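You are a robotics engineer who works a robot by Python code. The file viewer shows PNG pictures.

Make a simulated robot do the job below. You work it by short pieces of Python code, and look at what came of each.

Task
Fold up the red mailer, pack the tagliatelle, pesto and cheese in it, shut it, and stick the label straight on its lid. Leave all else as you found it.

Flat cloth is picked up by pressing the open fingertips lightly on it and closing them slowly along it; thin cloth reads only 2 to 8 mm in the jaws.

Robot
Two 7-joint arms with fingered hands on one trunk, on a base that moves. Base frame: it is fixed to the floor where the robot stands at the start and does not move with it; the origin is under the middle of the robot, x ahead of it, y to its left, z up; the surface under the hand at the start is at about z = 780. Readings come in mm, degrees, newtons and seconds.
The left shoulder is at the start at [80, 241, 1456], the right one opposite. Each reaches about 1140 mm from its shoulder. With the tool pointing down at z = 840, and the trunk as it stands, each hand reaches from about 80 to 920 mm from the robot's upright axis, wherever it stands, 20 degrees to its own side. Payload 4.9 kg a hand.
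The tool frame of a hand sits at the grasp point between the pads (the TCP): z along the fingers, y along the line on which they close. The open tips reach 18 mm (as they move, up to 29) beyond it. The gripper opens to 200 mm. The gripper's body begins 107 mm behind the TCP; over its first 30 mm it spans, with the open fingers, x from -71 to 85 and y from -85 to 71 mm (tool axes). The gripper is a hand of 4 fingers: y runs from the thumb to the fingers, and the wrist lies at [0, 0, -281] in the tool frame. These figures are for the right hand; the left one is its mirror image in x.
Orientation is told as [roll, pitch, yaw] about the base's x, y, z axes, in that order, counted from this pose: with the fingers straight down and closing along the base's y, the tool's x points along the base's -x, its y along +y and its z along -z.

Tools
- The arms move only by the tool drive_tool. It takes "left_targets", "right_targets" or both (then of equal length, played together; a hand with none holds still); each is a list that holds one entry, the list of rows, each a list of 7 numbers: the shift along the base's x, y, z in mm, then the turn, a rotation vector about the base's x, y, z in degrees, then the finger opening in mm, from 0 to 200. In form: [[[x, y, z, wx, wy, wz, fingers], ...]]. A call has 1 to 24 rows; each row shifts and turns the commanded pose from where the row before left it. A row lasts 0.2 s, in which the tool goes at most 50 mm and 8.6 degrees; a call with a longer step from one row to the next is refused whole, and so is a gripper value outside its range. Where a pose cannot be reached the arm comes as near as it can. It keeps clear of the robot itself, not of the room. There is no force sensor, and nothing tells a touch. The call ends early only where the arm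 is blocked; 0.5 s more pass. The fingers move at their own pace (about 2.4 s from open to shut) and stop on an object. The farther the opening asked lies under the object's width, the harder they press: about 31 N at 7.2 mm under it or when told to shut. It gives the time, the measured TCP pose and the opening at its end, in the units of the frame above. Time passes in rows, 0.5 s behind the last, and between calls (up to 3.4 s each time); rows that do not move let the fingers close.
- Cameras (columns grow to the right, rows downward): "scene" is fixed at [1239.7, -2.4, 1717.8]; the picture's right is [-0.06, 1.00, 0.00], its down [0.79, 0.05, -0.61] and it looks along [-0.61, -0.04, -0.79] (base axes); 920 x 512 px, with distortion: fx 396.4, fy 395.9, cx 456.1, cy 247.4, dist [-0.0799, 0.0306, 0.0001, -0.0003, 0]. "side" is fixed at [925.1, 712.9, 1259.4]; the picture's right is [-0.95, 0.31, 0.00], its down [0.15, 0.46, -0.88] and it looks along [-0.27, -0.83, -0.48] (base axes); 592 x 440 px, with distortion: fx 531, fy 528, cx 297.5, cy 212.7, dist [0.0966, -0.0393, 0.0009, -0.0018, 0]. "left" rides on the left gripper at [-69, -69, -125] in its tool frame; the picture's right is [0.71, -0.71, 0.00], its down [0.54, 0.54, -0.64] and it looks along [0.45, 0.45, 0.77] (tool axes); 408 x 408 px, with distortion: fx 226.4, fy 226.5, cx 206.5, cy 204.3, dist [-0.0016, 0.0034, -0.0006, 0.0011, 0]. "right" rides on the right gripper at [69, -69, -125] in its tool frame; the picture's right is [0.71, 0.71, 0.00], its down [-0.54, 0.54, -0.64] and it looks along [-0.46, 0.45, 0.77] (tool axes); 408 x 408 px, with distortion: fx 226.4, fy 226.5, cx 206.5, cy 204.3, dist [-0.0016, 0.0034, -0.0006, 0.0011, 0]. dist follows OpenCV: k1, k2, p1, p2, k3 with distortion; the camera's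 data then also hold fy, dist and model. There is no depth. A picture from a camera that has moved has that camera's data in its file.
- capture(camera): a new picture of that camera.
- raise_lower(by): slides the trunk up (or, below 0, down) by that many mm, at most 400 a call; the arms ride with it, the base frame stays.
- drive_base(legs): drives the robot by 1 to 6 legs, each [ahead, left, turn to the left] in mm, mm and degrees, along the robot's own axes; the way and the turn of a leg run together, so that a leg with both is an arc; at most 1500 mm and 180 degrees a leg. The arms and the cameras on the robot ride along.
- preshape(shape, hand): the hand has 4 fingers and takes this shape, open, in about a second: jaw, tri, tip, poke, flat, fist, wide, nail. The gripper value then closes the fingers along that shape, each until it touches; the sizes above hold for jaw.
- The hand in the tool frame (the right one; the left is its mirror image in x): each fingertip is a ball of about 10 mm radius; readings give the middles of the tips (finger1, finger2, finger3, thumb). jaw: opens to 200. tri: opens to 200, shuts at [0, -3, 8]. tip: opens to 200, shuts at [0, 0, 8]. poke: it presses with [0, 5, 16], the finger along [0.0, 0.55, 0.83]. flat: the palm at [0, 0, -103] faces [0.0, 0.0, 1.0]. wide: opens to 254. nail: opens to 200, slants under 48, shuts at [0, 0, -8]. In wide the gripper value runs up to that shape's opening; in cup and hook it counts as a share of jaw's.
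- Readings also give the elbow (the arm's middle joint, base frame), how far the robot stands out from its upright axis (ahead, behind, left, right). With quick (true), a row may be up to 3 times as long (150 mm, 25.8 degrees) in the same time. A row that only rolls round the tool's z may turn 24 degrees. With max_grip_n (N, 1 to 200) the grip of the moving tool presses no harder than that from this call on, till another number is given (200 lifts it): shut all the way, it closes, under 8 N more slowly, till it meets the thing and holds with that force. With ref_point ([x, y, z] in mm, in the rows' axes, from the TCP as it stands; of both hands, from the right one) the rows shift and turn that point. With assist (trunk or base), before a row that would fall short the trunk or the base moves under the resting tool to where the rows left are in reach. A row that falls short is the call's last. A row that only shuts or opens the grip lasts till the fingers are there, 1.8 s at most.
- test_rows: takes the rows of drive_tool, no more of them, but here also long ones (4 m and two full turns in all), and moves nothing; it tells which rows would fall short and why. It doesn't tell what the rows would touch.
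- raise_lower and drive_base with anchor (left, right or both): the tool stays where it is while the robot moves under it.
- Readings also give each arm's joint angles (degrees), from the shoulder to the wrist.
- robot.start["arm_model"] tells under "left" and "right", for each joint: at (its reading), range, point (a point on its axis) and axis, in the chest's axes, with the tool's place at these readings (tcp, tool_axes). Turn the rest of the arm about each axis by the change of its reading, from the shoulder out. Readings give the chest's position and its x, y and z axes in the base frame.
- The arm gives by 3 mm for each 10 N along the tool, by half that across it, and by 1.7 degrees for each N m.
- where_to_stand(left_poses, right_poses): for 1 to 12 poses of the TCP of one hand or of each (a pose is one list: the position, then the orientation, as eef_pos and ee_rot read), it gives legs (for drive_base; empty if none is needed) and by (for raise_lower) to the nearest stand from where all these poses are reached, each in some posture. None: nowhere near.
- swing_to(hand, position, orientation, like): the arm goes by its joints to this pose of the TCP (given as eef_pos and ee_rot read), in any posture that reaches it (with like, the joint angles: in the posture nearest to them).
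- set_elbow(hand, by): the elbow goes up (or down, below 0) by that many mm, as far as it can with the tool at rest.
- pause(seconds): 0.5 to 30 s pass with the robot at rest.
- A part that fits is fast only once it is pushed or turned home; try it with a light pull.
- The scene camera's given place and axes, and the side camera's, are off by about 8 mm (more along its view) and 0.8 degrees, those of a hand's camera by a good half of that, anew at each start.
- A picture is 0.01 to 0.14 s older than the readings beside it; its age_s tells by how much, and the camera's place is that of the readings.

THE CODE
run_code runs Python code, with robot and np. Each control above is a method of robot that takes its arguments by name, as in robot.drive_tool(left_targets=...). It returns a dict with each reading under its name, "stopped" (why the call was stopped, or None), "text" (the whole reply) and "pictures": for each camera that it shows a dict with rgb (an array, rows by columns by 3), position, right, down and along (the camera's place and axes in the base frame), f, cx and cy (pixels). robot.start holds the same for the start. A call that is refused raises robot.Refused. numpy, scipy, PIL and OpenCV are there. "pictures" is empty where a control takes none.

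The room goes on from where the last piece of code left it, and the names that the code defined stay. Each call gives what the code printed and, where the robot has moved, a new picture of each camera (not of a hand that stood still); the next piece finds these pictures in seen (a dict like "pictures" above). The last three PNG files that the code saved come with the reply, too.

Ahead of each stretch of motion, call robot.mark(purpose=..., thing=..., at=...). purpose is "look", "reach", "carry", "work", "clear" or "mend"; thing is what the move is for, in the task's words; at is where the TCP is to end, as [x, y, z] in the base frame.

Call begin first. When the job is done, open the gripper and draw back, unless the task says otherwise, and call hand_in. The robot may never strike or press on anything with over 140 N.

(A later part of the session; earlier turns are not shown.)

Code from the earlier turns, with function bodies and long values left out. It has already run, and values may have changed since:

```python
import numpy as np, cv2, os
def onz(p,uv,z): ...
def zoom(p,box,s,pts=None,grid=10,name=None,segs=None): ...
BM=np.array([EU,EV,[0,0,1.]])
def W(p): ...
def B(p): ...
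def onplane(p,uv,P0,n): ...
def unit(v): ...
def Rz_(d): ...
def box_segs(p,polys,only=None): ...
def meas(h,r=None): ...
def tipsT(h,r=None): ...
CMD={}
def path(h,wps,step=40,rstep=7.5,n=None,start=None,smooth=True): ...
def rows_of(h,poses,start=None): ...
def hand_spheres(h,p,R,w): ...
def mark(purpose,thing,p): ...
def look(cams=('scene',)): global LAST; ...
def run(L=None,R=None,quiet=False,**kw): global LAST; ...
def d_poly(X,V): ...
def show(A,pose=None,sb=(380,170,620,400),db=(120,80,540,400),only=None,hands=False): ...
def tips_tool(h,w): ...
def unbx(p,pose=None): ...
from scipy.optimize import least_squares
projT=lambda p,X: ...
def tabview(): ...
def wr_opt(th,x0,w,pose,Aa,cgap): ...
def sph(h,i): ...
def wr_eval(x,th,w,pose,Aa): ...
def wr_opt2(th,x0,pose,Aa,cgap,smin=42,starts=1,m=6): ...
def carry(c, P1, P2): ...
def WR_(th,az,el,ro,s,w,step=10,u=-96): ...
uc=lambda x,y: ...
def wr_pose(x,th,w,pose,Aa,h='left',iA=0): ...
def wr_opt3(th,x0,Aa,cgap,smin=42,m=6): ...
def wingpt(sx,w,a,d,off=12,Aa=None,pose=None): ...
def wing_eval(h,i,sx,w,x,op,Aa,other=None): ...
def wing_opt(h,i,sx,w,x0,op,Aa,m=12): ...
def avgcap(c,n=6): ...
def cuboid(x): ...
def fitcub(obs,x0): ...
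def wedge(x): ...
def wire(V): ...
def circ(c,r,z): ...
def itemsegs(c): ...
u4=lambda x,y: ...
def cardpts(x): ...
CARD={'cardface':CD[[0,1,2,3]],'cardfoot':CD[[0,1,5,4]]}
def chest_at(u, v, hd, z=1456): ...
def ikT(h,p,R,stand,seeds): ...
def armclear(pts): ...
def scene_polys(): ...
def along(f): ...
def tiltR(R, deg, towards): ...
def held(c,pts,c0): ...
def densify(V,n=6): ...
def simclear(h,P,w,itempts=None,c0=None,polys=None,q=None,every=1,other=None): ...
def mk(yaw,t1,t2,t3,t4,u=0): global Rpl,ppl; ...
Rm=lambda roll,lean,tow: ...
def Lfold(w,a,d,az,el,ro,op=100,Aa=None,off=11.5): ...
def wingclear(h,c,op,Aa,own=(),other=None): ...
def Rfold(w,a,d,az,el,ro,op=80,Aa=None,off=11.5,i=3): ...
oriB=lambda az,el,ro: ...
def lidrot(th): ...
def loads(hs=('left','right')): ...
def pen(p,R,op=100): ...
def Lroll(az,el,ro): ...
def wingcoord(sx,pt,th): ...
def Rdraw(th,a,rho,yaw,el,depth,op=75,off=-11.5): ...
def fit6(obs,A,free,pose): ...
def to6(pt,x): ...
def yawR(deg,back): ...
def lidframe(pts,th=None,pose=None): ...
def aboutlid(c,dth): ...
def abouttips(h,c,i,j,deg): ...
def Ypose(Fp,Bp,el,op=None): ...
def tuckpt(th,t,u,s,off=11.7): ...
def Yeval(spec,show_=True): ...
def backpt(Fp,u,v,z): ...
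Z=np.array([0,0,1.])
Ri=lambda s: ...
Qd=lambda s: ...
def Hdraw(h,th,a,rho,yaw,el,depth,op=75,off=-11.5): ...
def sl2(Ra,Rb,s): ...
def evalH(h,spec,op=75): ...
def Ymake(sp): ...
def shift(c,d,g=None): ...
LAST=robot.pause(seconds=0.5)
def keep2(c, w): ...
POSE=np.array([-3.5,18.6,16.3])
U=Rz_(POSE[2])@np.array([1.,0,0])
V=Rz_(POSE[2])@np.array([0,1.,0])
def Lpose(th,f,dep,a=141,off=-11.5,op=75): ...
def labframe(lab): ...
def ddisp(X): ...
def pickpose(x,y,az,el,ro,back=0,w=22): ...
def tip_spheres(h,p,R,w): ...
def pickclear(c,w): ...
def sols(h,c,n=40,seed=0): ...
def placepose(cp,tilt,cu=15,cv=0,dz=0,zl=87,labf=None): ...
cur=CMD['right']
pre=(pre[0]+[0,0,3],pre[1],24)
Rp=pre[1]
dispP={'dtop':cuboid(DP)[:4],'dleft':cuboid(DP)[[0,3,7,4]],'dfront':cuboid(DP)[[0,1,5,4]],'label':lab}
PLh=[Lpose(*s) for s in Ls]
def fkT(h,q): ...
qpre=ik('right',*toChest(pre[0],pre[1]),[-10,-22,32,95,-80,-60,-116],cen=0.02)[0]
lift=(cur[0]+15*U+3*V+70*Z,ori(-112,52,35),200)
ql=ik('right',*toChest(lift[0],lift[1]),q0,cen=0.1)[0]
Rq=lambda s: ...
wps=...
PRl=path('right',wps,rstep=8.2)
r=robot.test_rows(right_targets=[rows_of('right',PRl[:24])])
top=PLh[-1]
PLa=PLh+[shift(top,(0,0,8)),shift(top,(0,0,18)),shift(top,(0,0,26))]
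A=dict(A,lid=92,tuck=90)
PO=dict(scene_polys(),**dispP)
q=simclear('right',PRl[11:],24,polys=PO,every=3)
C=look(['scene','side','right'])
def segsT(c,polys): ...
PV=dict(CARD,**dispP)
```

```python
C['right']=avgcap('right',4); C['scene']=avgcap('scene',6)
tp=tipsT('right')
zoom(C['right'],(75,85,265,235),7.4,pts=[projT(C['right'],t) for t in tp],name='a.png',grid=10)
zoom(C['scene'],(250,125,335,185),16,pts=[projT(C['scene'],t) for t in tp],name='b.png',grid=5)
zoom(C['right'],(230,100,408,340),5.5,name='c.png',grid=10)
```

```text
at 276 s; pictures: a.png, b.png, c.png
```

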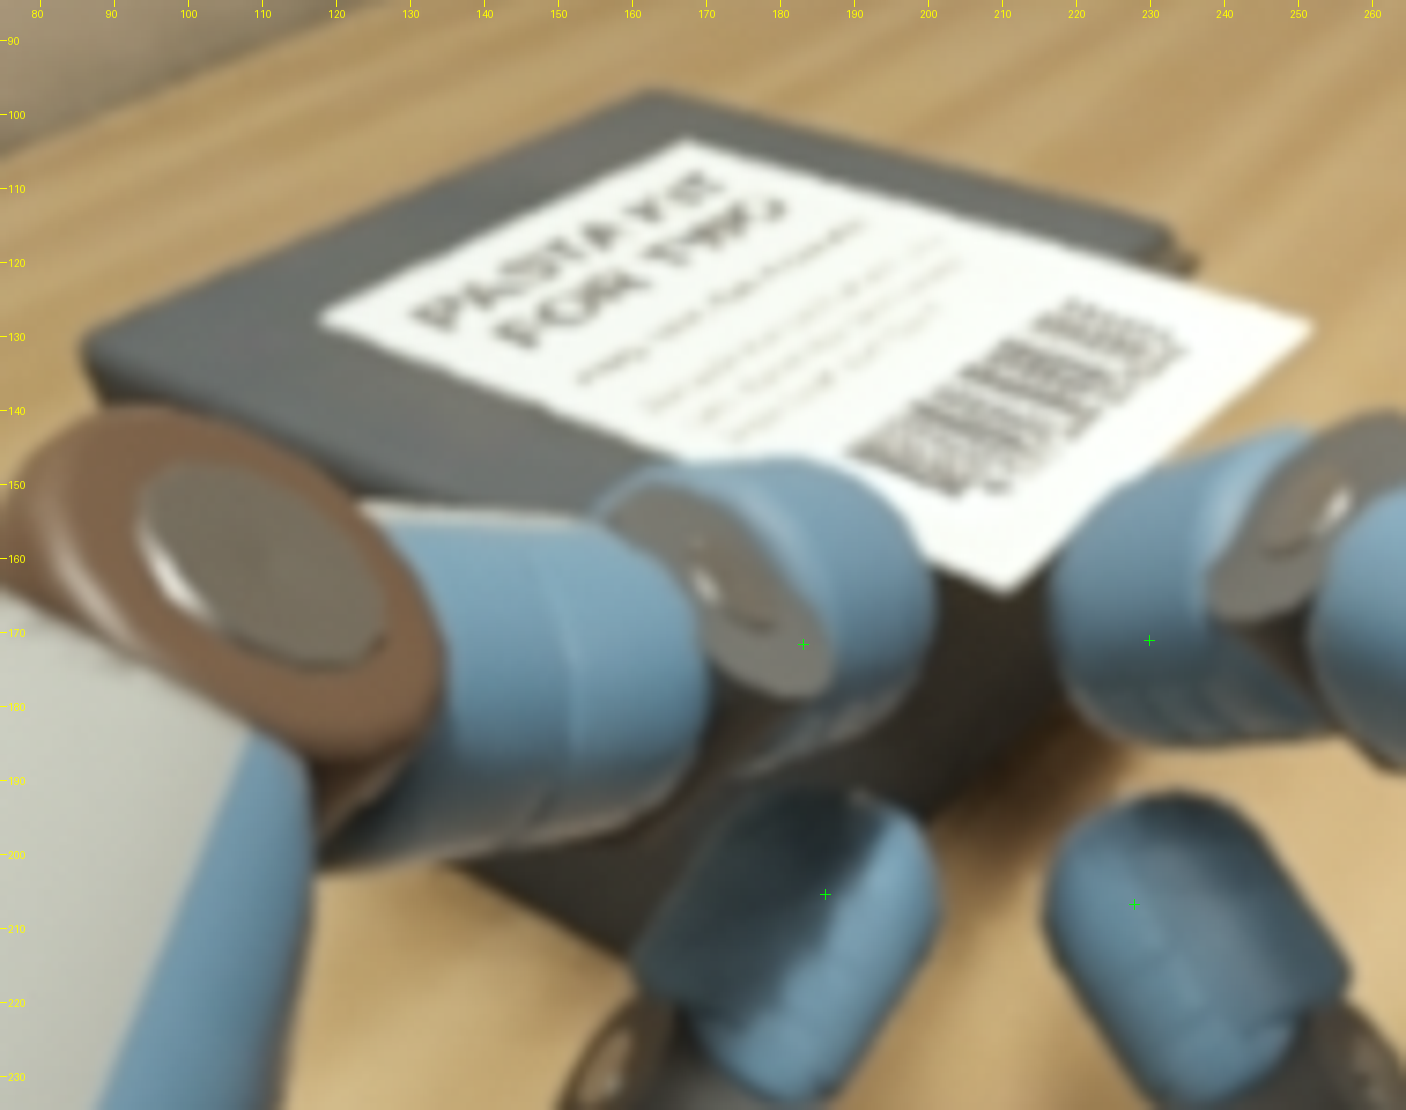

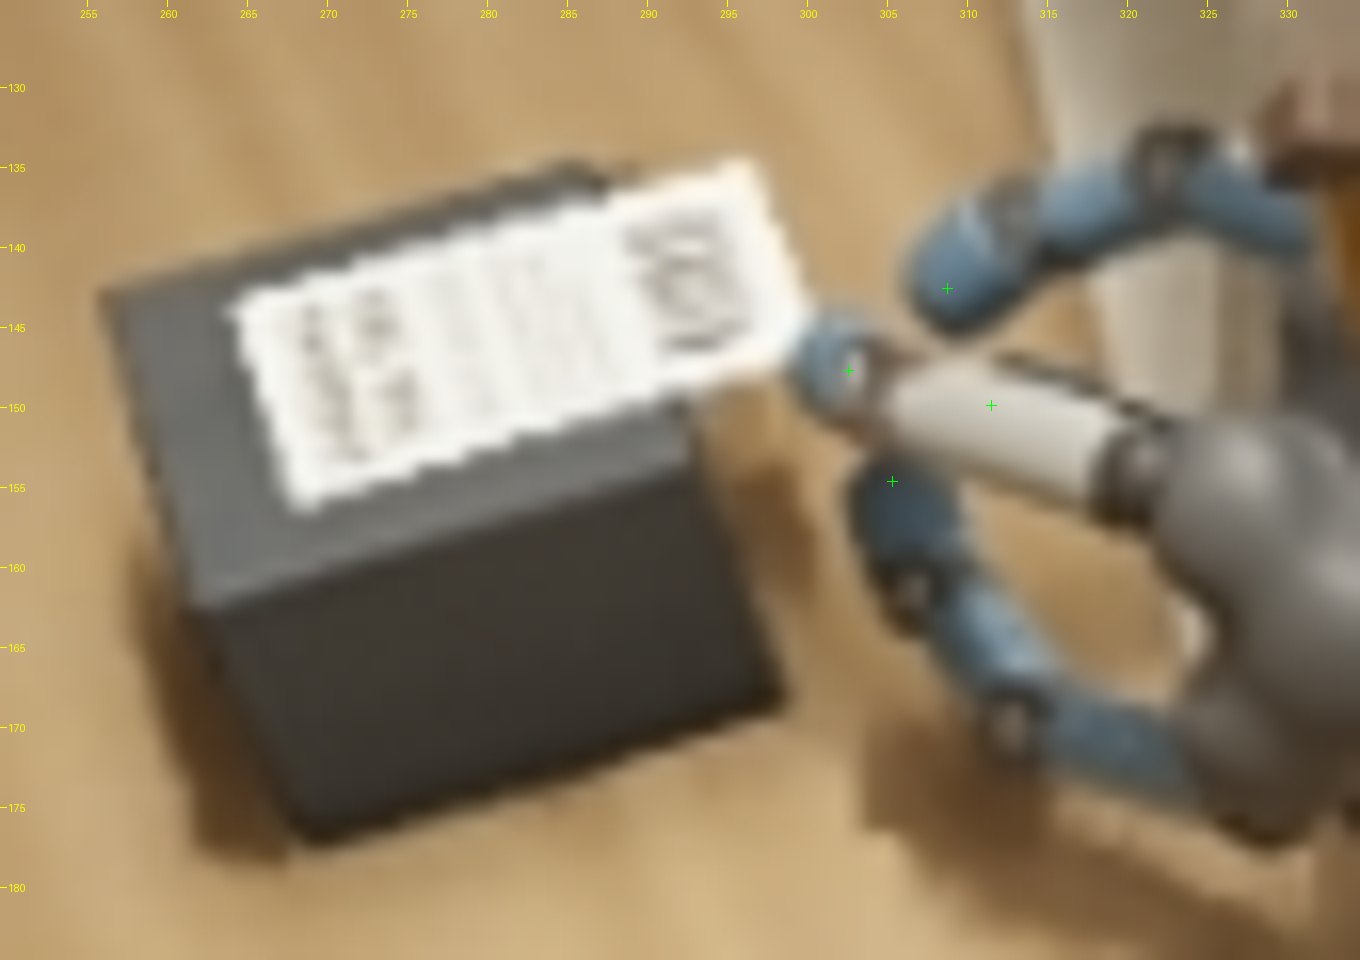

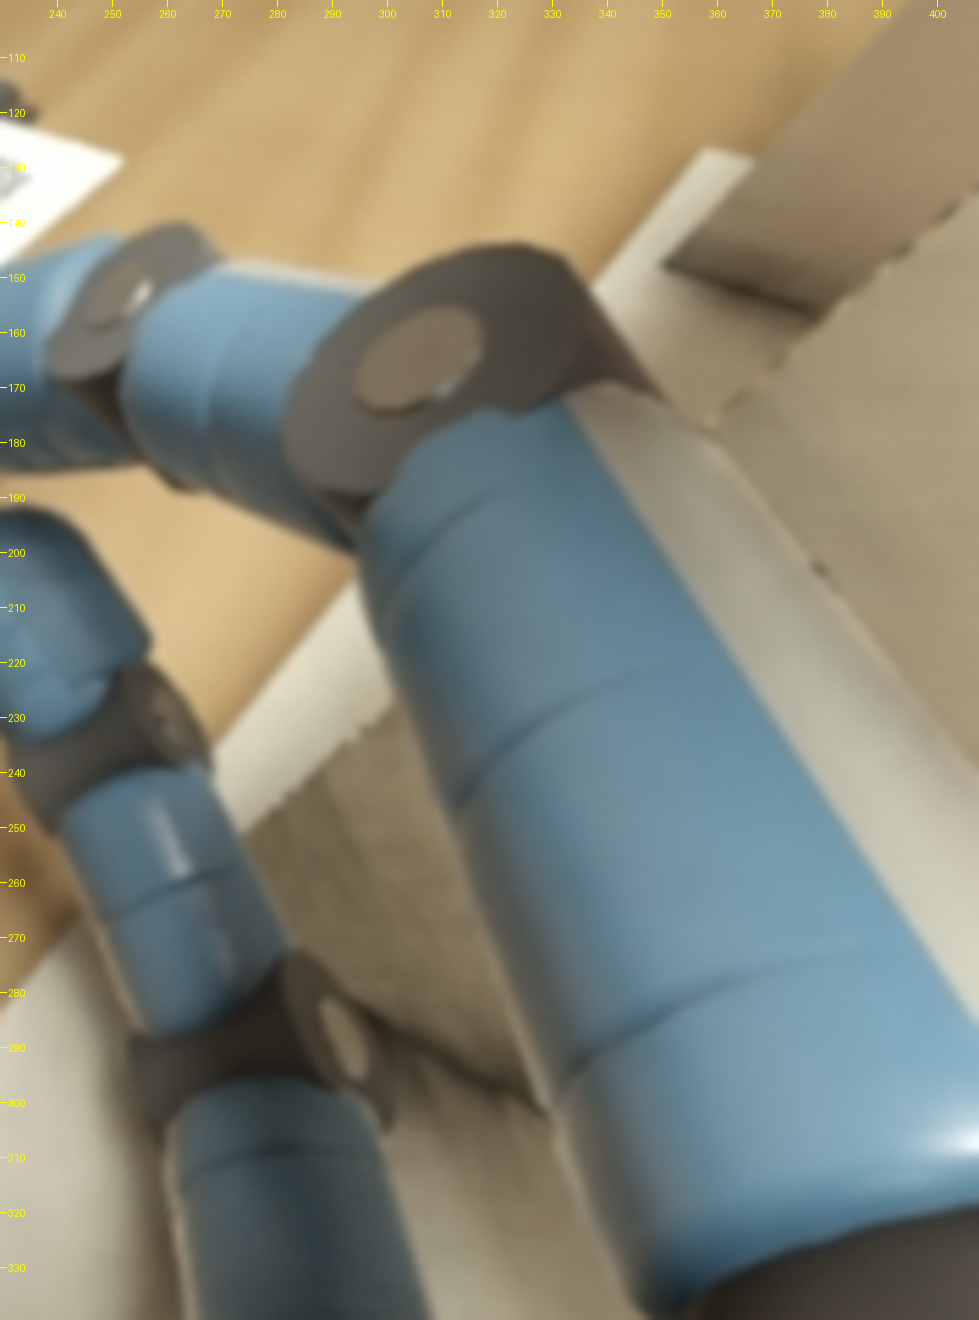

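```python
print([projT(C['right'],t).round(2) for t in tp[[3,0]]],[projT(C['scene'],t).round(2) for t in tp[[3,0]]])
ra=lambda x,y:np.array([75+x/7.4-.5,85+y/7.4-.5]); sc=lambda x,y:np.array([250+x/16-.5,125+y/16-.5]); rc=lambda x,y:np.array([230+x/5.5-.5,100+y/5.5-.5])
print(ra(803,644),ra(1149,640),sc(848,370),sc(947,288))
def model(x):
    ou,ov,a,Wl,Ll,z,dx0,dx1,dy0,dy1=x[:10]; Q=Rz_(a); O=np.array([ou,ov,0])
    l=np.array([[0,0,z],[Wl,0,z],[Wl,Ll,z],[0,Ll,z]])@Q.T+O
    d=np.array([[dx0,dy0],[dx1,dy0],[dx1,dy1],[dx0,dy1]]); d=np.r_[np.c_[d,[z-0.7]*4],np.c_[d,[0]*4]]@Q.T+O
    return l,d
def linres(c,a,b,uv):
    p,q=projT(C[c],a),projT(C[c],b); n=unit(np.array([q[1]-p[1],p[0]-q[0]])); return [(uv-p)@n]
def res(x):
    l,d=model(x); r=[]; so=x[10:12]
    for X,uv in((l[0],ra(1004,597)),(l[1],ra(1316,326)),(l[2],ra(688,136)),(l[3],ra(314,319))): r+=list((projT(C['right'],X)-uv)/0.5)
    for X,uv in((d[2],ra(652,84)),(d[3],ra(72,343)),(d[1],ra(1182,227))): r+=list((projT(C['right'],X)-uv)/1)
    for uv in(ra(440,862),ra(632,967)): r+=linres('right',d[4],d[7],uv)
    for uv in(ra(928,820),ra(1072,700)): r+=[v/2 for v in linres('right',d[4],d[5],uv)]
    for X,uv in((l[1],sc(752,157)),(l[2],sc(222,305)),(l[3],sc(300,513)),(d[2],sc(95,290)),(d[3],sc(192,610)),(d[0],sc(692,468)),(d[4],sc(790,712)),(d[7],sc(305,855)),(d[1],sc(580,155))): r+=list((projT(C['scene'],X)+so-uv)/0.4)
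    return np.r_[r,so/0.5]
s_=least_squares(res,[776,146,-7.5,82,117,69,-20,100,34,142,0,0],loss='soft_l1'); print(s_.x.round(1),s_.fun.round(1))
lab2,d2=model(s_.x); print(lab2.round(1),d2[:4].round(1))
for uv in(rc(245,833),rc(385,715),rc(715,422),rc(975,190)):
    # strut's back edge: ray against the strut's plane
    n=unit(np.cross(CARD['strut1'][1]-CARD['strut1'][0],Z)); print(B(onplane(C['right'],uv,W(CARD['strut1'][0]),BM.T@n)).round(1))
print('strut foot',B(onz(C['right'],rc(360,1005),783)).round(1),B(onz(C['right'],rc(545,1110),783)).round(1))
```

```text
[array([183.17, 171.7 ]), array([229.87, 171.1 ])] [array([302.57, 147.66]), array([308.72, 142.58])]
[183.01 171.53] [229.77 170.99] [302.5  147.62] [308.69 142.5 ]
[777.8 149.2  -7.5  78.3 116.4  73.9 -21.   98.   34.  141.5   1.3   0.6] [-0.1 -1.2  0.8  0.1 -0.1  3.3 -0.2  1.6  0.7  0.6  0.4 -0.3 -0.9 -0.2 -0.1 -0.4  0.2 -0.6 -0.4 -0.1  0.3 -0.  -2.2 -0.3  0.1 -0.  -1.2 -0.5  0.2 -1.8  0.4
  0.8  0.2  1.7  0.2 -0.3  2.6  1.2]
[[777.8 149.2  73.9]
 [855.4 139.   73.9]
 [870.5 254.4  73.9]
 [792.9 264.6  73.9]] [[761.4 185.6  73.2]
 [879.3 170.1  73.2]
 [893.3 276.7  73.2]
 [775.4 292.2  73.2]]
[754.1  80.   27.3]
[751.6  69.4  62.6]
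[748.2  55.  114. ]
[746.6  48.4 137.8]
strut foot [750.2  56.4   3. ] [746.   29.9   3. ]
at 276 s; pictures: none, as the robot has not moved
```

```python
def res2(x,ws,sofix):
    l,d=model(x); r=[]; so=x[10:12]
    for X,uv in((l[0],ra(1004,597)),(l[1],ra(1316,326)),(l[2],ra(688,136)),(l[3],ra(314,319))): r+=list((projT(C['right'],X)+x[12:14]-uv)/0.5)
    for X,uv in((d[2],ra(652,84)),(d[3],ra(72,343)),(d[1],ra(1182,227))): r+=list((projT(C['right'],X)+x[12:14]-uv)/1)
    for uv in(ra(440,862),ra(632,967)): r+=[v/.5 for v in linres('right',d[4],d[7],uv-x[12:14])]
    for uv in(ra(200,408),ra(400,490)): r+=linres('right',d[0],d[3],uv-x[12:14])
    for uv in(ra(928,820),ra(1072,700)): r+=[v/2 for v in linres('right',d[4],d[5],uv-x[12:14])]
    for X,uv in((l[1],sc(752,157)),(l[2],sc(222,305)),(l[3],sc(300,513)),(d[2],sc(95,290)),(d[3],sc(192,610)),(d[0],sc(692,468)),(d[4],sc(790,712)),(d[7],sc(305,855)),(d[1],sc(580,155))): r+=list((projT(C['scene'],X)+so-uv)/0.4*ws)
    return np.r_[r,(so-[.3,0])/sofix,(x[12:14]-[1.5,0])/1.0]
for ws,sf in((1,.15),(1,.5),(1,5),(0.01,.1)):
    s_=least_squares(res2,[776,146,-7.5,82,117,69,-20,100,34,142,0,0,0,0],args=(ws,sf),loss='soft_l1'); print(ws,sf,s_.x.round(1),round(s_.cost,1))
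```

```text
1 0.15 [774.9 148.2  -7.5  77.5 115.8  72.4 -22.   96.6  33.1 140.2   0.3  -0.    0.6  -3.2] 10.0
1 0.5 [775.  148.8  -7.5  77.5 116.1  72.3 -22.2  96.7  33.4 140.5   0.6  -0.2   1.1  -3.1] 9.7
1 5 [775.7 149.5  -7.4  77.7 116.6  72.3 -22.3  97.   33.8 141.    1.   -0.1   1.4  -2.5] 9.3
0.01 0.1 [777.5 150.4  -7.6  78.3 117.8  72.4 -22.9  96.5  32.5 142.1   0.3   0.    1.4  -1.4] 4.6
at 276 s; pictures: none, as the robot has not moved
```

```python
lab,dcor=model([776,149.3,-7.5,78,116.5,72.3,-22,97,33.5,141])
O_,ex_,ey_=lab[0].copy(),unit(lab[1]-lab[0]),unit(lab[3]-lab[0])
cc=dcor[:4].mean(0); DP=np.array([cc[0],cc[1],-7.5,107.5,119,71.6])
def pickclear(c,w):
    S_=hand_spheres('right',c[0],c[1],w); o={'disp':(ddisp(S_[:,:3])-S_[:,3]).min(),'table':(S_[:,2]-S_[:,3]).min(),'label':(d_poly(S_[:,:3],lab)-S_[:,3]).min()}
    for k,Vv in CARD.items(): o[k]=(d_poly(S_[:,:3],Vv)-S_[:,3]).min()
    return {k:round(v,1) for k,v in o.items() if v<40}
for az in(61,63,65):
  for x,y in((14,11.5),(16,11.5),(14,13)):
    c=pickpose(x,y,az,3,135); print(az,x,y,((tips_tool('right',8)@c[1].T+c[0]-O_)@np.c_[ex_,ey_])[[0,2]].round(1).tolist(),pickclear(c,24),pickclear(c,8)['disp'])
cp=pickpose(14.5,11.8,62.5,3,135,w=24)
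err=meas('right')[0]-CMD['right'][0]
tg=cp[0]-err
P=path('right',[(tg-20*cp[1][:,2],cp[1],24,16),(tg,cp[1],24,8)])
mark('reach','label',cp[0]); run(None,P)
C=look(['scene','right'])
print('tips in label frame',((tipsT('right')-O_)@np.c_[ex_,ey_,Z]).round(1).tolist())
dispP={'dtop':dcor[:4],'dleft':dcor[[0,3,7,4]],'dfront':dcor[[0,1,5,4]],'label':lab}
zoom(C['right'],(50,70,330,300),5,segs=segsT('right',dispP),name='a.png',grid=10)
zoom(C['scene'],(250,115,345,185),14,name='b.png',grid=5)
```

```text
61 14 11.5 [[20.3, 3.9], [7.7, 19.1]] {'disp': np.float64(-0.5), 'table': np.float64(11.0), 'label': np.float64(4.6), 'cardface': np.float64(32.1), 'cardfoot': np.float64(9.0), 'strut1': np.float64(1.1)} 3.8
61 16 11.5 [[22.3, 3.9], [9.7, 19.1]] {'disp': np.float64(-0.5), 'table': np.float64(11.0), 'label': np.float64(4.6), 'cardface': np.float64(32.2), 'cardfoot': np.float64(9.0), 'strut1': np.float64(0.5)} 3.8
61 14 13 [[20.3, 5.4], [7.7, 20.6]] {'disp': np.float64(-2.0), 'table': np.float64(11.0), 'label': np.float64(4.6), 'cardface': np.float64(33.4), 'cardfoot': np.float64(9.0), 'strut1': np.float64(2.5)} 2.3
63 14 11.5 [[20.0, 3.6], [8.0, 19.4]] {'disp': np.float64(-0.8), 'table': np.float64(11.0), 'label': np.float64(4.6), 'cardface': np.float64(35.3), 'cardfoot': np.float64(9.0), 'strut1': np.float64(3.2)} 3.6
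63 16 11.5 [[22.0, 3.6], [10.0, 19.4]] {'disp': np.float64(-0.8), 'table': np.float64(11.0), 'label': np.float64(4.6), 'cardface': np.float64(35.4), 'cardfoot': np.float64(9.0), 'strut1': np.float64(2.3)} 3.6
63 14 13 [[20.0, 5.1], [8.0, 20.9]] {'disp': np.float64(-2.3), 'table': np.float64(11.0), 'label': np.float64(4.6), 'cardface': np.float64(36.6), 'cardfoot': np.float64(9.0), 'strut1': np.float64(4.5)} 2.1
65 14 11.5 [[19.8, 3.4], [8.2, 19.6]] {'disp': np.float64(-1.3), 'table': np.float64(11.0), 'label': np.float64(4.6), 'cardface': np.float64(38.8), 'cardfoot': np.float64(9.0), 'strut1': np.float64(5.5)} 3.4
65 16 11.5 [[21.8, 3.4], [10.2, 19.6]] {'disp': np.float64(-1.3), 'table': np.float64(11.0), 'label': np.float64(4.6), 'cardface': np.float64(38.8), 'cardfoot': np.float64(9.0), 'strut1': np.float64(4.5)} 3.4
65 14 13 [[19.8, 4.9], [8.2, 21.1]] {'disp': np.float64(-2.8), 'table': np.float64(11.0), 'label': np.float64(4.6), 'cardfoot': np.float64(9.0), 'strut1': np.float64(6.8)} 1.9
left pos [-127.1  -74.3  127.2] err [-0.8 -2.7 -3.2] roterr [ 0.   0.2 -0.1] azelroll [-103.6   87.8  177.4] w 75.2 q [64.0, 47.5, -108.9, 123.8, 43.5, -101.8, -36.6] elbow [-339. -418.  363.]
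   tips [[-113.7, -119.9, 119.0], [-83.0, -61.5, 117.5], [-140.5, -29.4, 119.0], [-171.9, -87.8, 121.0]]
right pos [783.6 153.5  71.3] err [-2.6 -0.8  1. ] roterr [0.  0.4 0.5] azelroll [ 62.    3.3 135.2] w 23.4 q [-60.6, -47.0, 38.1, 91.5, -48.6, -96.5, -100.2] elbow [ 719. -250.  346.]
   tips [[797.5, 144.1, 86.3], [797.2, 143.3, 54.8], [783.1, 167.9, 57.0], [783.8, 171.2, 85.6]]
t 277.2 stopped None chest z 1455.2 {"right joints allow a turn about the tool's z of": [280.0, -110.0]}
tips in label frame [[22.0, -2.3, 14.0], [21.8, -3.1, -17.5], [4.6, 19.4, -15.3], [4.9, 22.7, 13.3]]
at 277 s; pictures: scene, right, side, a.png, b.png
```

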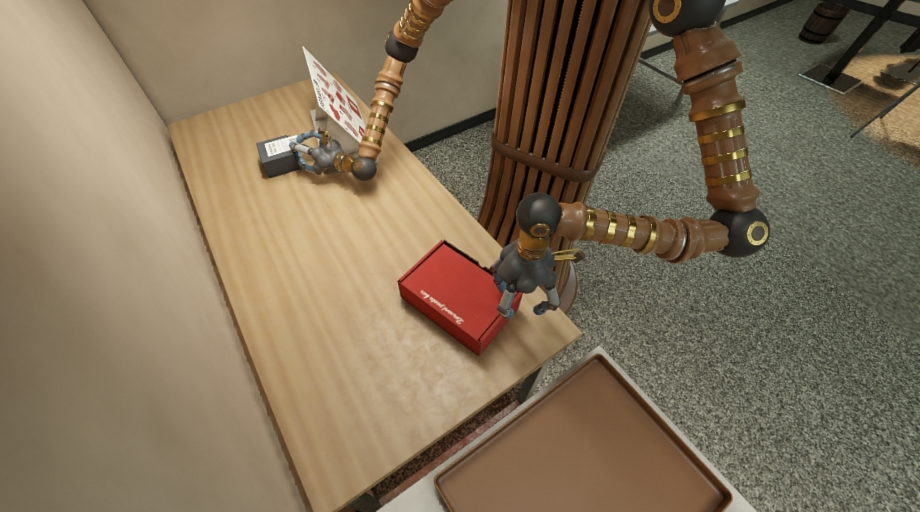

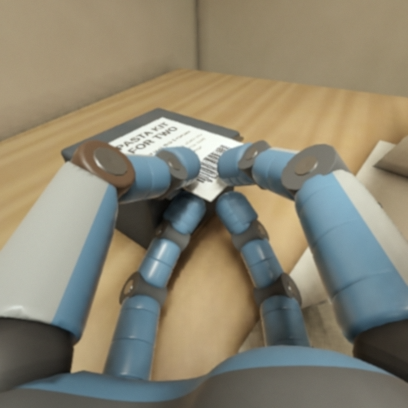

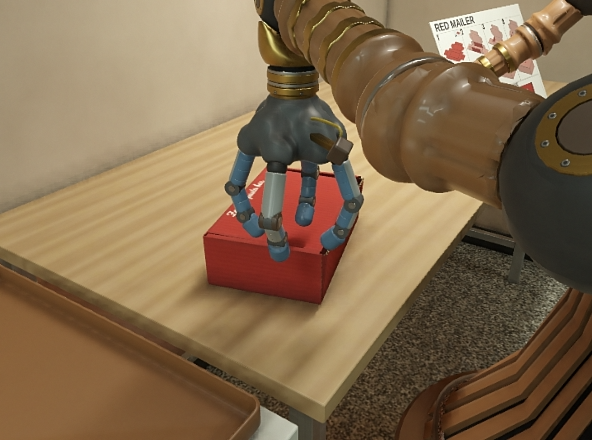

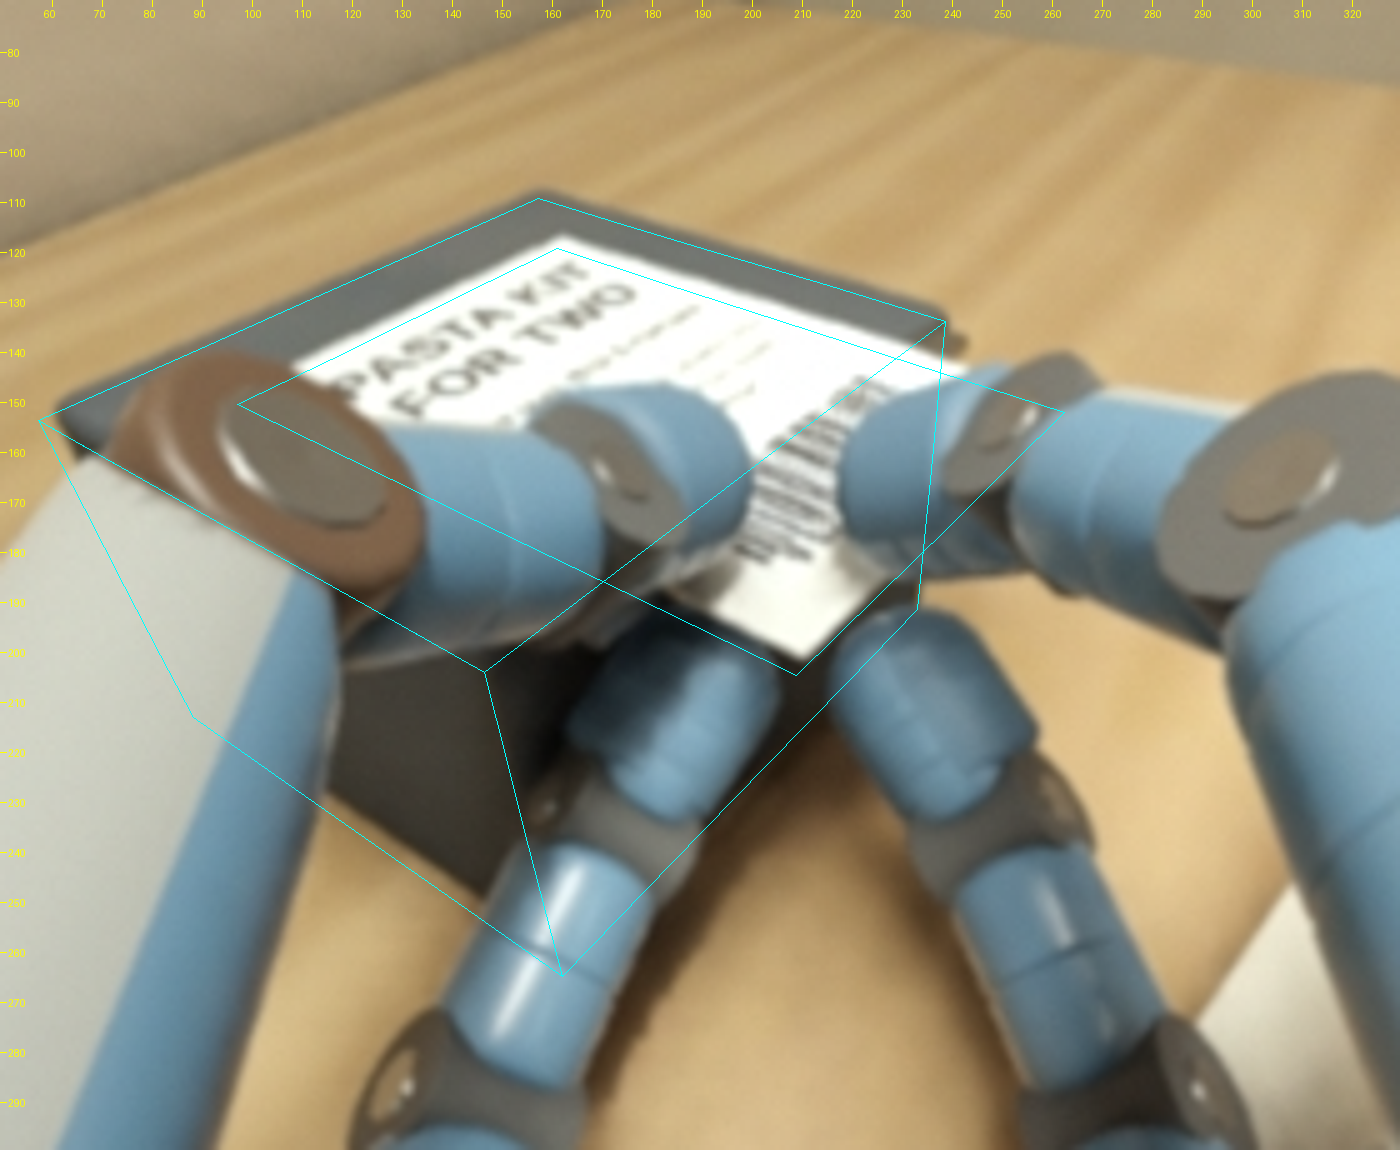

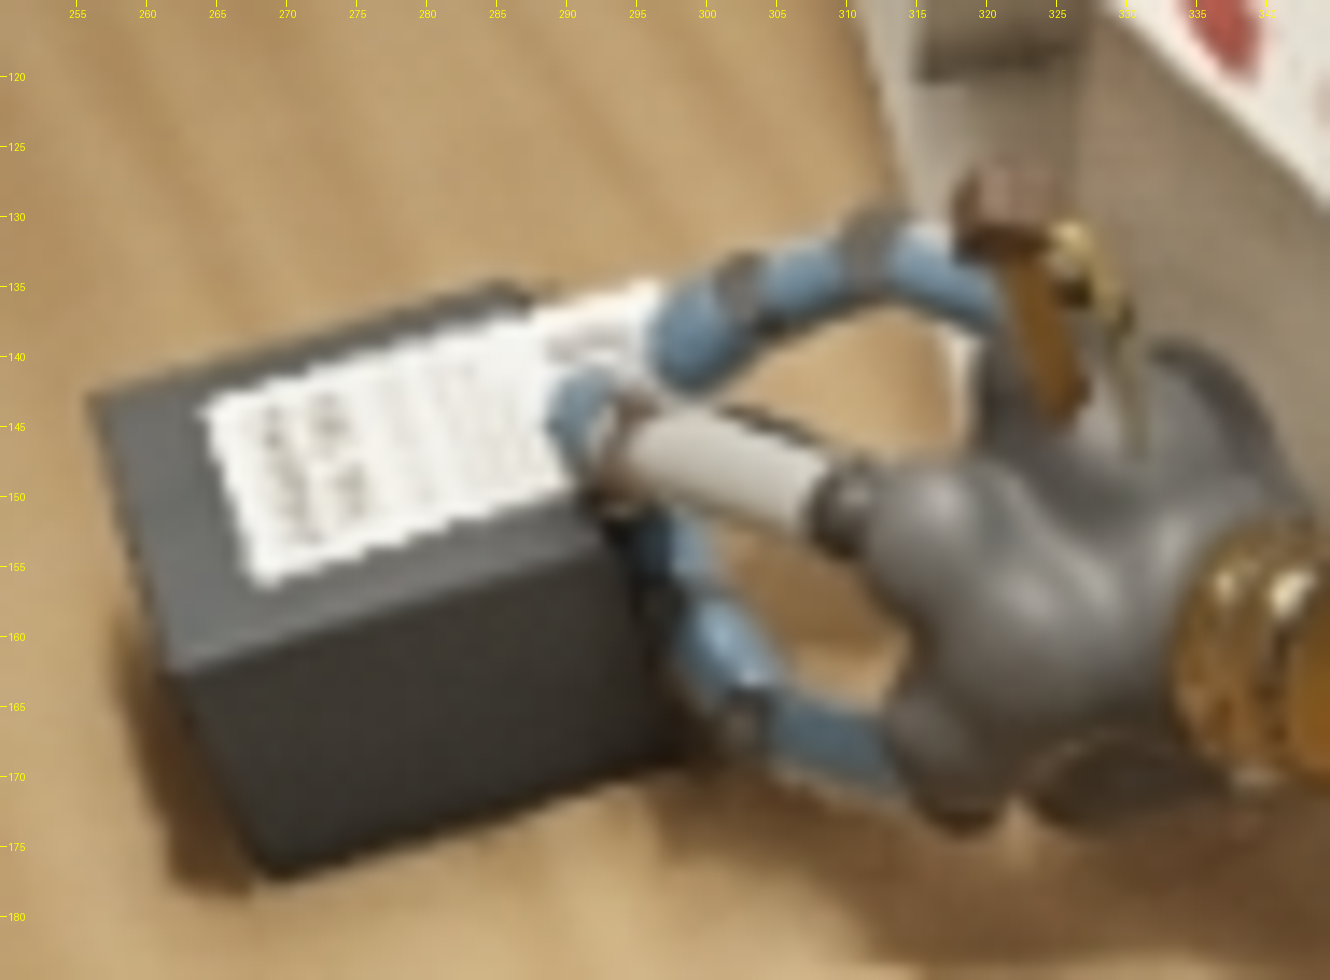

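```python
c=CMD['right']; d=6.5*ex_+3*ey_+2*Z
P=[(c[0]+d*.5,c[1],18),(c[0]+d,c[1],18),(c[0]+d,c[1],18),(c[0]+d,c[1],0)]
mark('reach','label',P[-1][0]); run(None,P)
C=look(['scene','right'])
print('tips in label frame',((tipsT('right')-O_)@np.c_[ex_,ey_,Z]).round(1).tolist())
zoom(C['right'],(50,70,330,300),5,segs=segsT('right',dispP),name='a.png',grid=10)
zoom(C['scene'],(250,115,345,185),14,name='b.png',grid=5)
```

```text
left pos [-126.8  -74.3  127.2] err [-0.5 -2.6 -3.2] roterr [ 0.   0.2 -0.1] azelroll [-103.6   87.8  177.4] w 75.2 q [63.9, 47.5, -108.9, 123.7, 43.5, -101.8, -36.6] elbow [-342. -420.  365.]
   tips [[-113.4, -119.9, 119.0], [-82.7, -61.5, 117.5], [-140.2, -29.3, 119.0], [-171.6, -87.7, 121.0]]
right pos [790.5 155.8  73.3] err [-2.5 -0.6  1. ] roterr [ 0.  -0.4 -0.1] azelroll [ 62.6   2.6 134.8] w 21.7 q [-60.9, -47.0, 38.9, 90.7, -48.7, -96.5, -100.3] elbow [ 717. -246.  350.]
   tips [[796.2, 151.3, 80.7], [795.2, 149.8, 67.7], [789.1, 162.3, 65.9], [790.1, 164.7, 81.8]]
t 278.4 stopped None chest z 1455.3 {"right joints allow a turn about the tool's z of": [280.0, -110.0]}
tips in label frame [[19.8, 4.6, 8.4], [19.0, 3.0, -4.6], [11.3, 14.6, -6.4], [11.9, 17.1, 9.5]]
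at 278 s; pictures: scene, right, side, a.png, b.png
```

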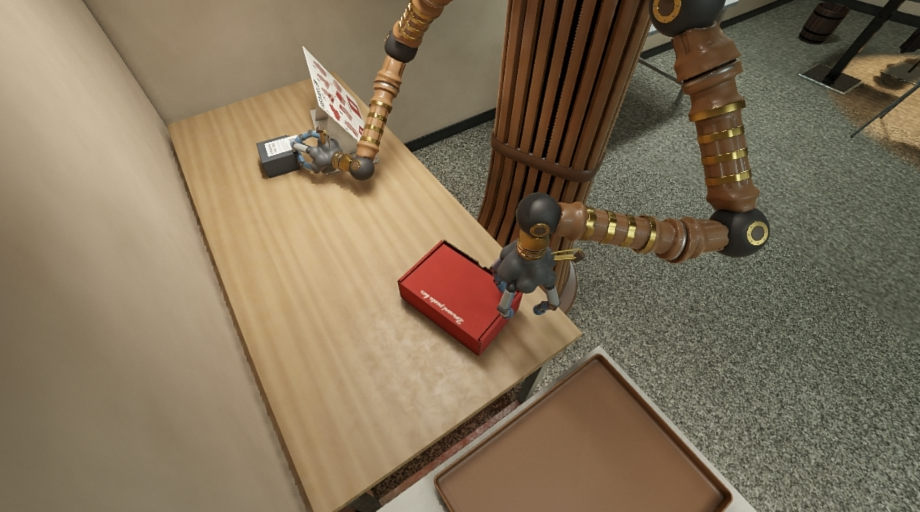

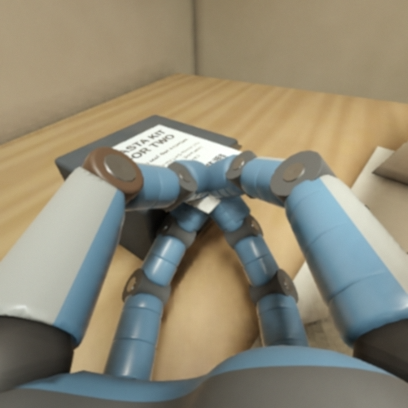

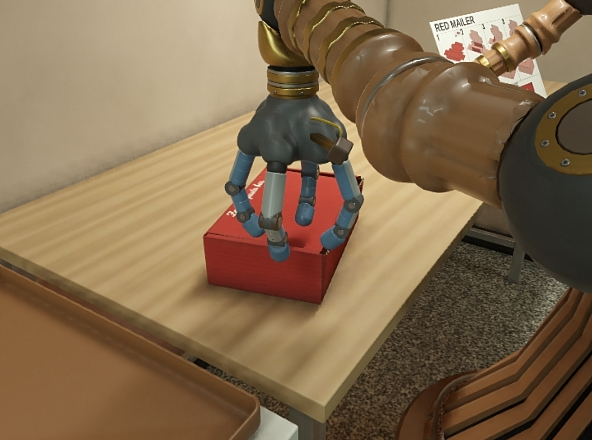

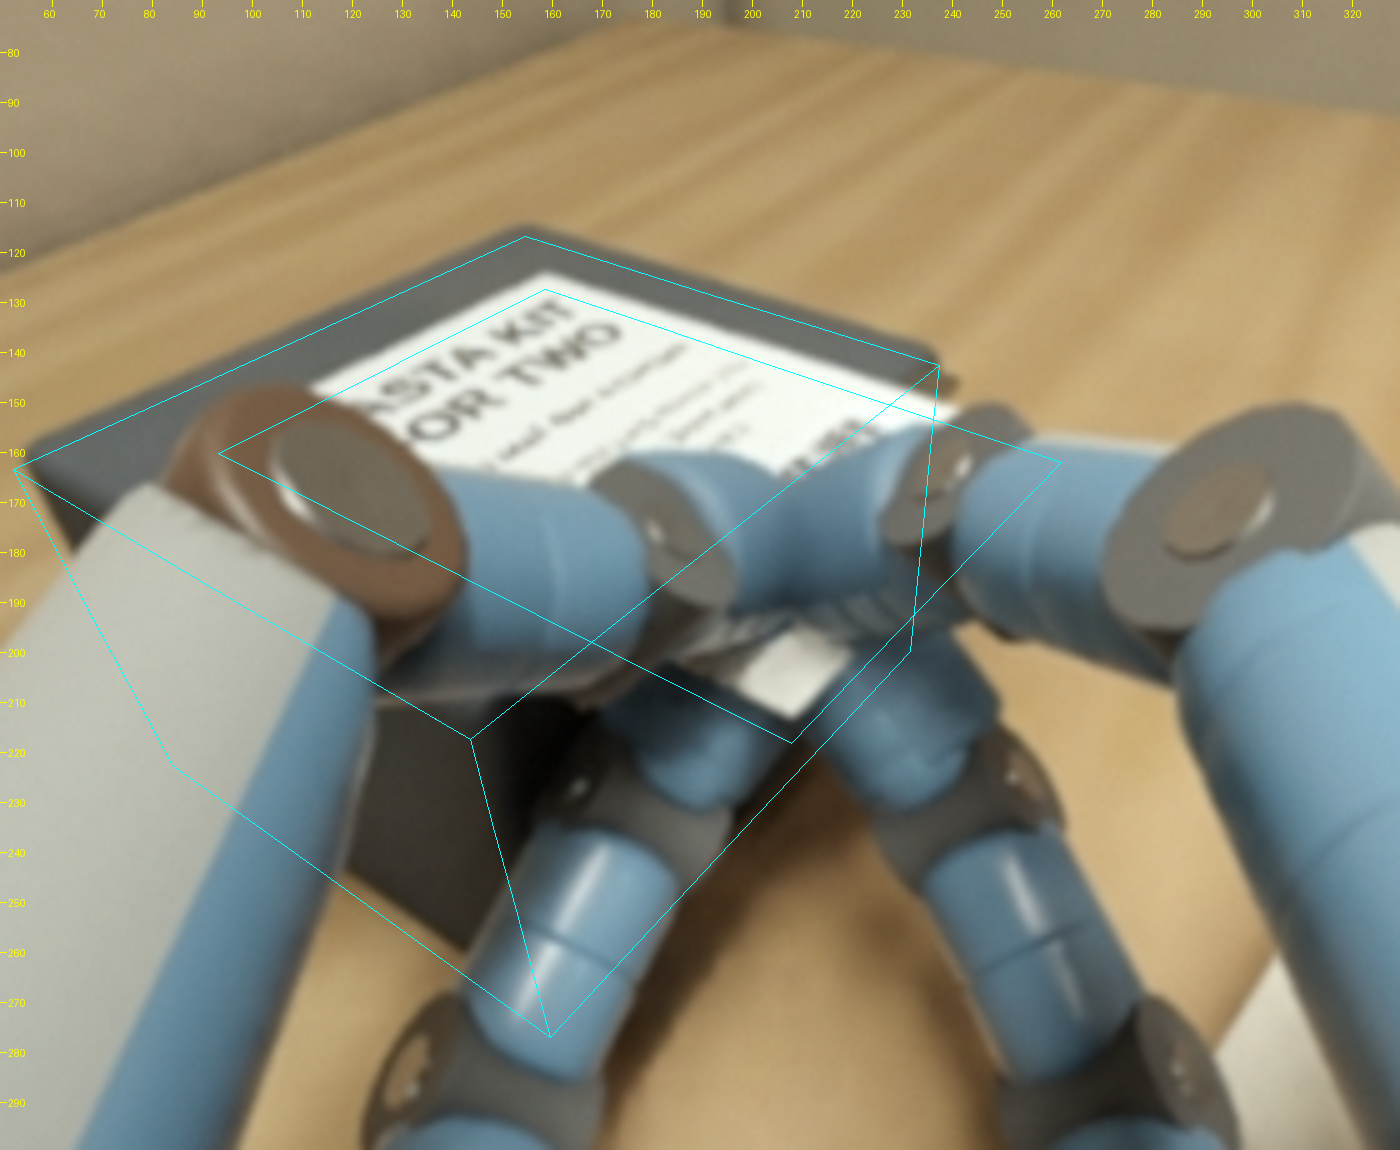

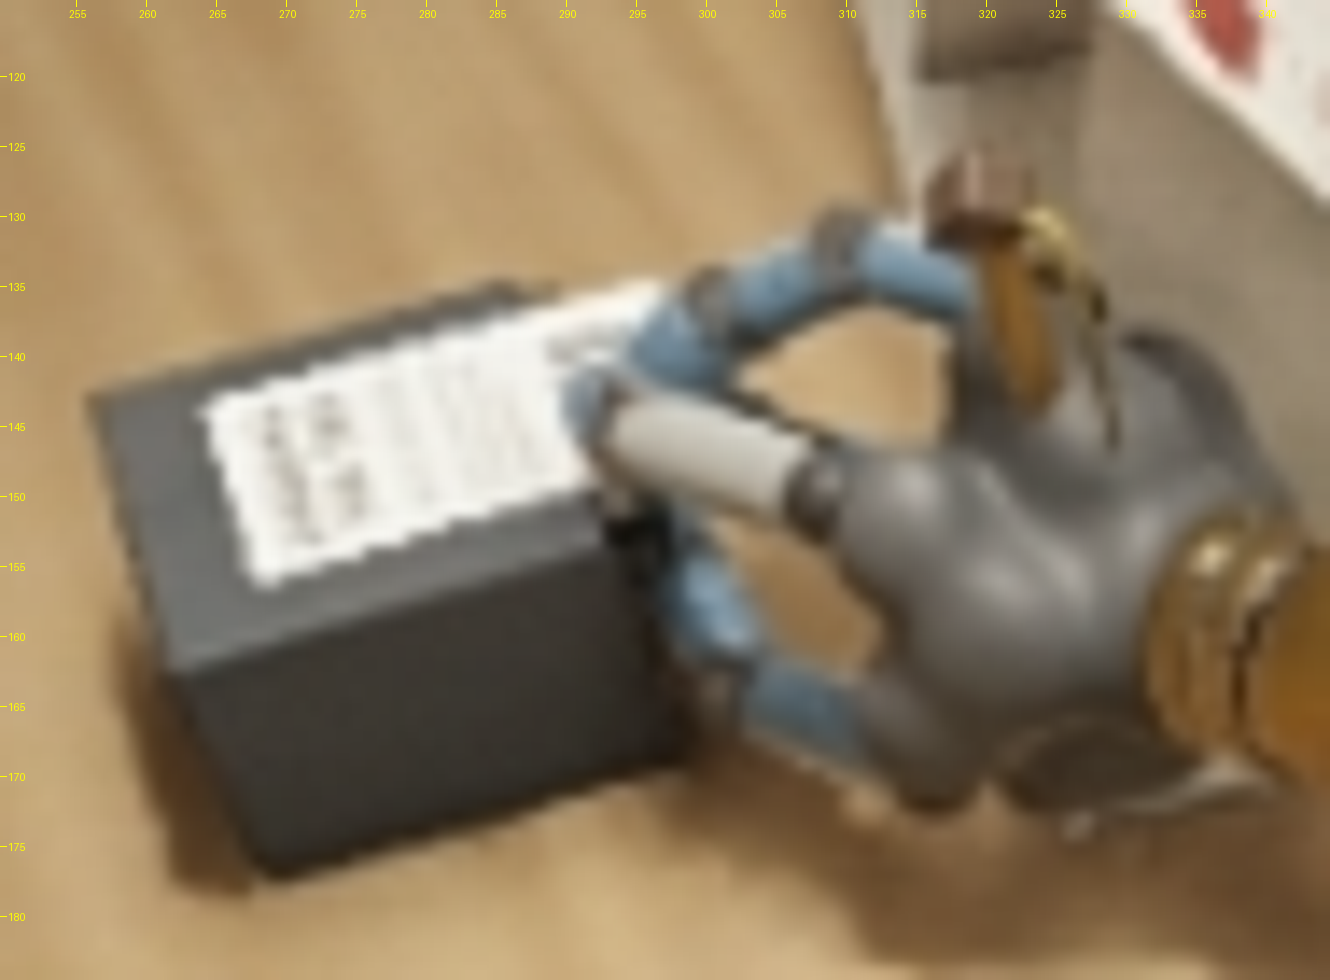

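```python
c=CMD['right']; cpick=(meas('right')[0],meas('right')[1],0)
dd_=[(-0.5,-0.7,4),(-1.5,-1.5,9),(-3,-2,15)]
P=[(c[0]+a*ex_+b*ey_+z*Z,c[1],0) for a,b,z in dd_]
print([pickclear(p,4) for p in P])
mark('carry','label',P[-1][0]); run(None,P)
C=look(['scene','right'])
print('tips in label frame',((tipsT('right')-O_)@np.c_[ex_,ey_,Z]).round(1).tolist())
cnow=meas('right')
zoom(C['right'],(50,70,330,300),5,segs=segsT('right',dict(dispP,held=held(cnow,lab,cpick))),name='a.png',grid=10)
zoom(C['scene'],(250,115,345,185),14,segs=segsT('scene',dict(dtop=dcor[:4],held=held(cnow,lab,cpick))),name='b.png',grid=5)
```

```text
[{'disp': np.float64(3.1), 'table': np.float64(14.6), 'label': np.float64(-6.2), 'cardface': np.float64(34.7), 'cardfoot': np.float64(12.6), 'strut1': np.float64(5.0)}, {'disp': np.float64(4.0), 'table': np.float64(19.6), 'label': np.float64(-9.8), 'cardface': np.float64(31.4), 'cardfoot': np.float64(17.6), 'strut1': np.float64(5.8)}, {'disp': np.float64(5.4), 'table': np.float64(25.6), 'label': np.float64(-9.6), 'cardface': np.float64(27.9), 'cardfoot': np.float64(23.6), 'strut1': np.float64(7.3)}]
left pos [-127.2  -74.1  126.7] err [-0.9 -2.5 -3.7] roterr [ 0.   0.2 -0.1] azelroll [-103.6   87.8  177.4] w 75.2 q [64.0, 47.5, -108.9, 123.8, 43.5, -101.8, -36.6] elbow [-342. -420.  365.]
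   tips [[-113.8, -119.7, 118.5], [-83.0, -61.3, 117.0], [-140.6, -29.2, 118.5], [-172.0, -87.6, 120.5]]
right pos [788.  153.9  87.6] err [-1.8 -0.9  0.3] roterr [-0.4 -0.3  0. ] azelroll [ 62.5   2.9 134.5] w 21.1 q [-60.3, -48.2, 38.7, 93.8, -48.2, -97.3, -102.1] elbow [ 724. -251.  354.]
   tips [[793.7, 149.5, 95.0], [792.7, 147.9, 82.1], [787.1, 159.9, 80.3], [787.4, 162.7, 95.1]]
t 279.3 stopped None chest z 1456.4 {"right joints allow a turn about the tool's z of": [290.0, -100.0]}
tips in label frame [[17.6, 2.5, 22.7], [16.7, 0.8, 9.8], [9.7, 11.9, 8.0], [9.6, 14.8, 22.8]]
at 279 s; pictures: scene, right, side, a.png, b.png
```

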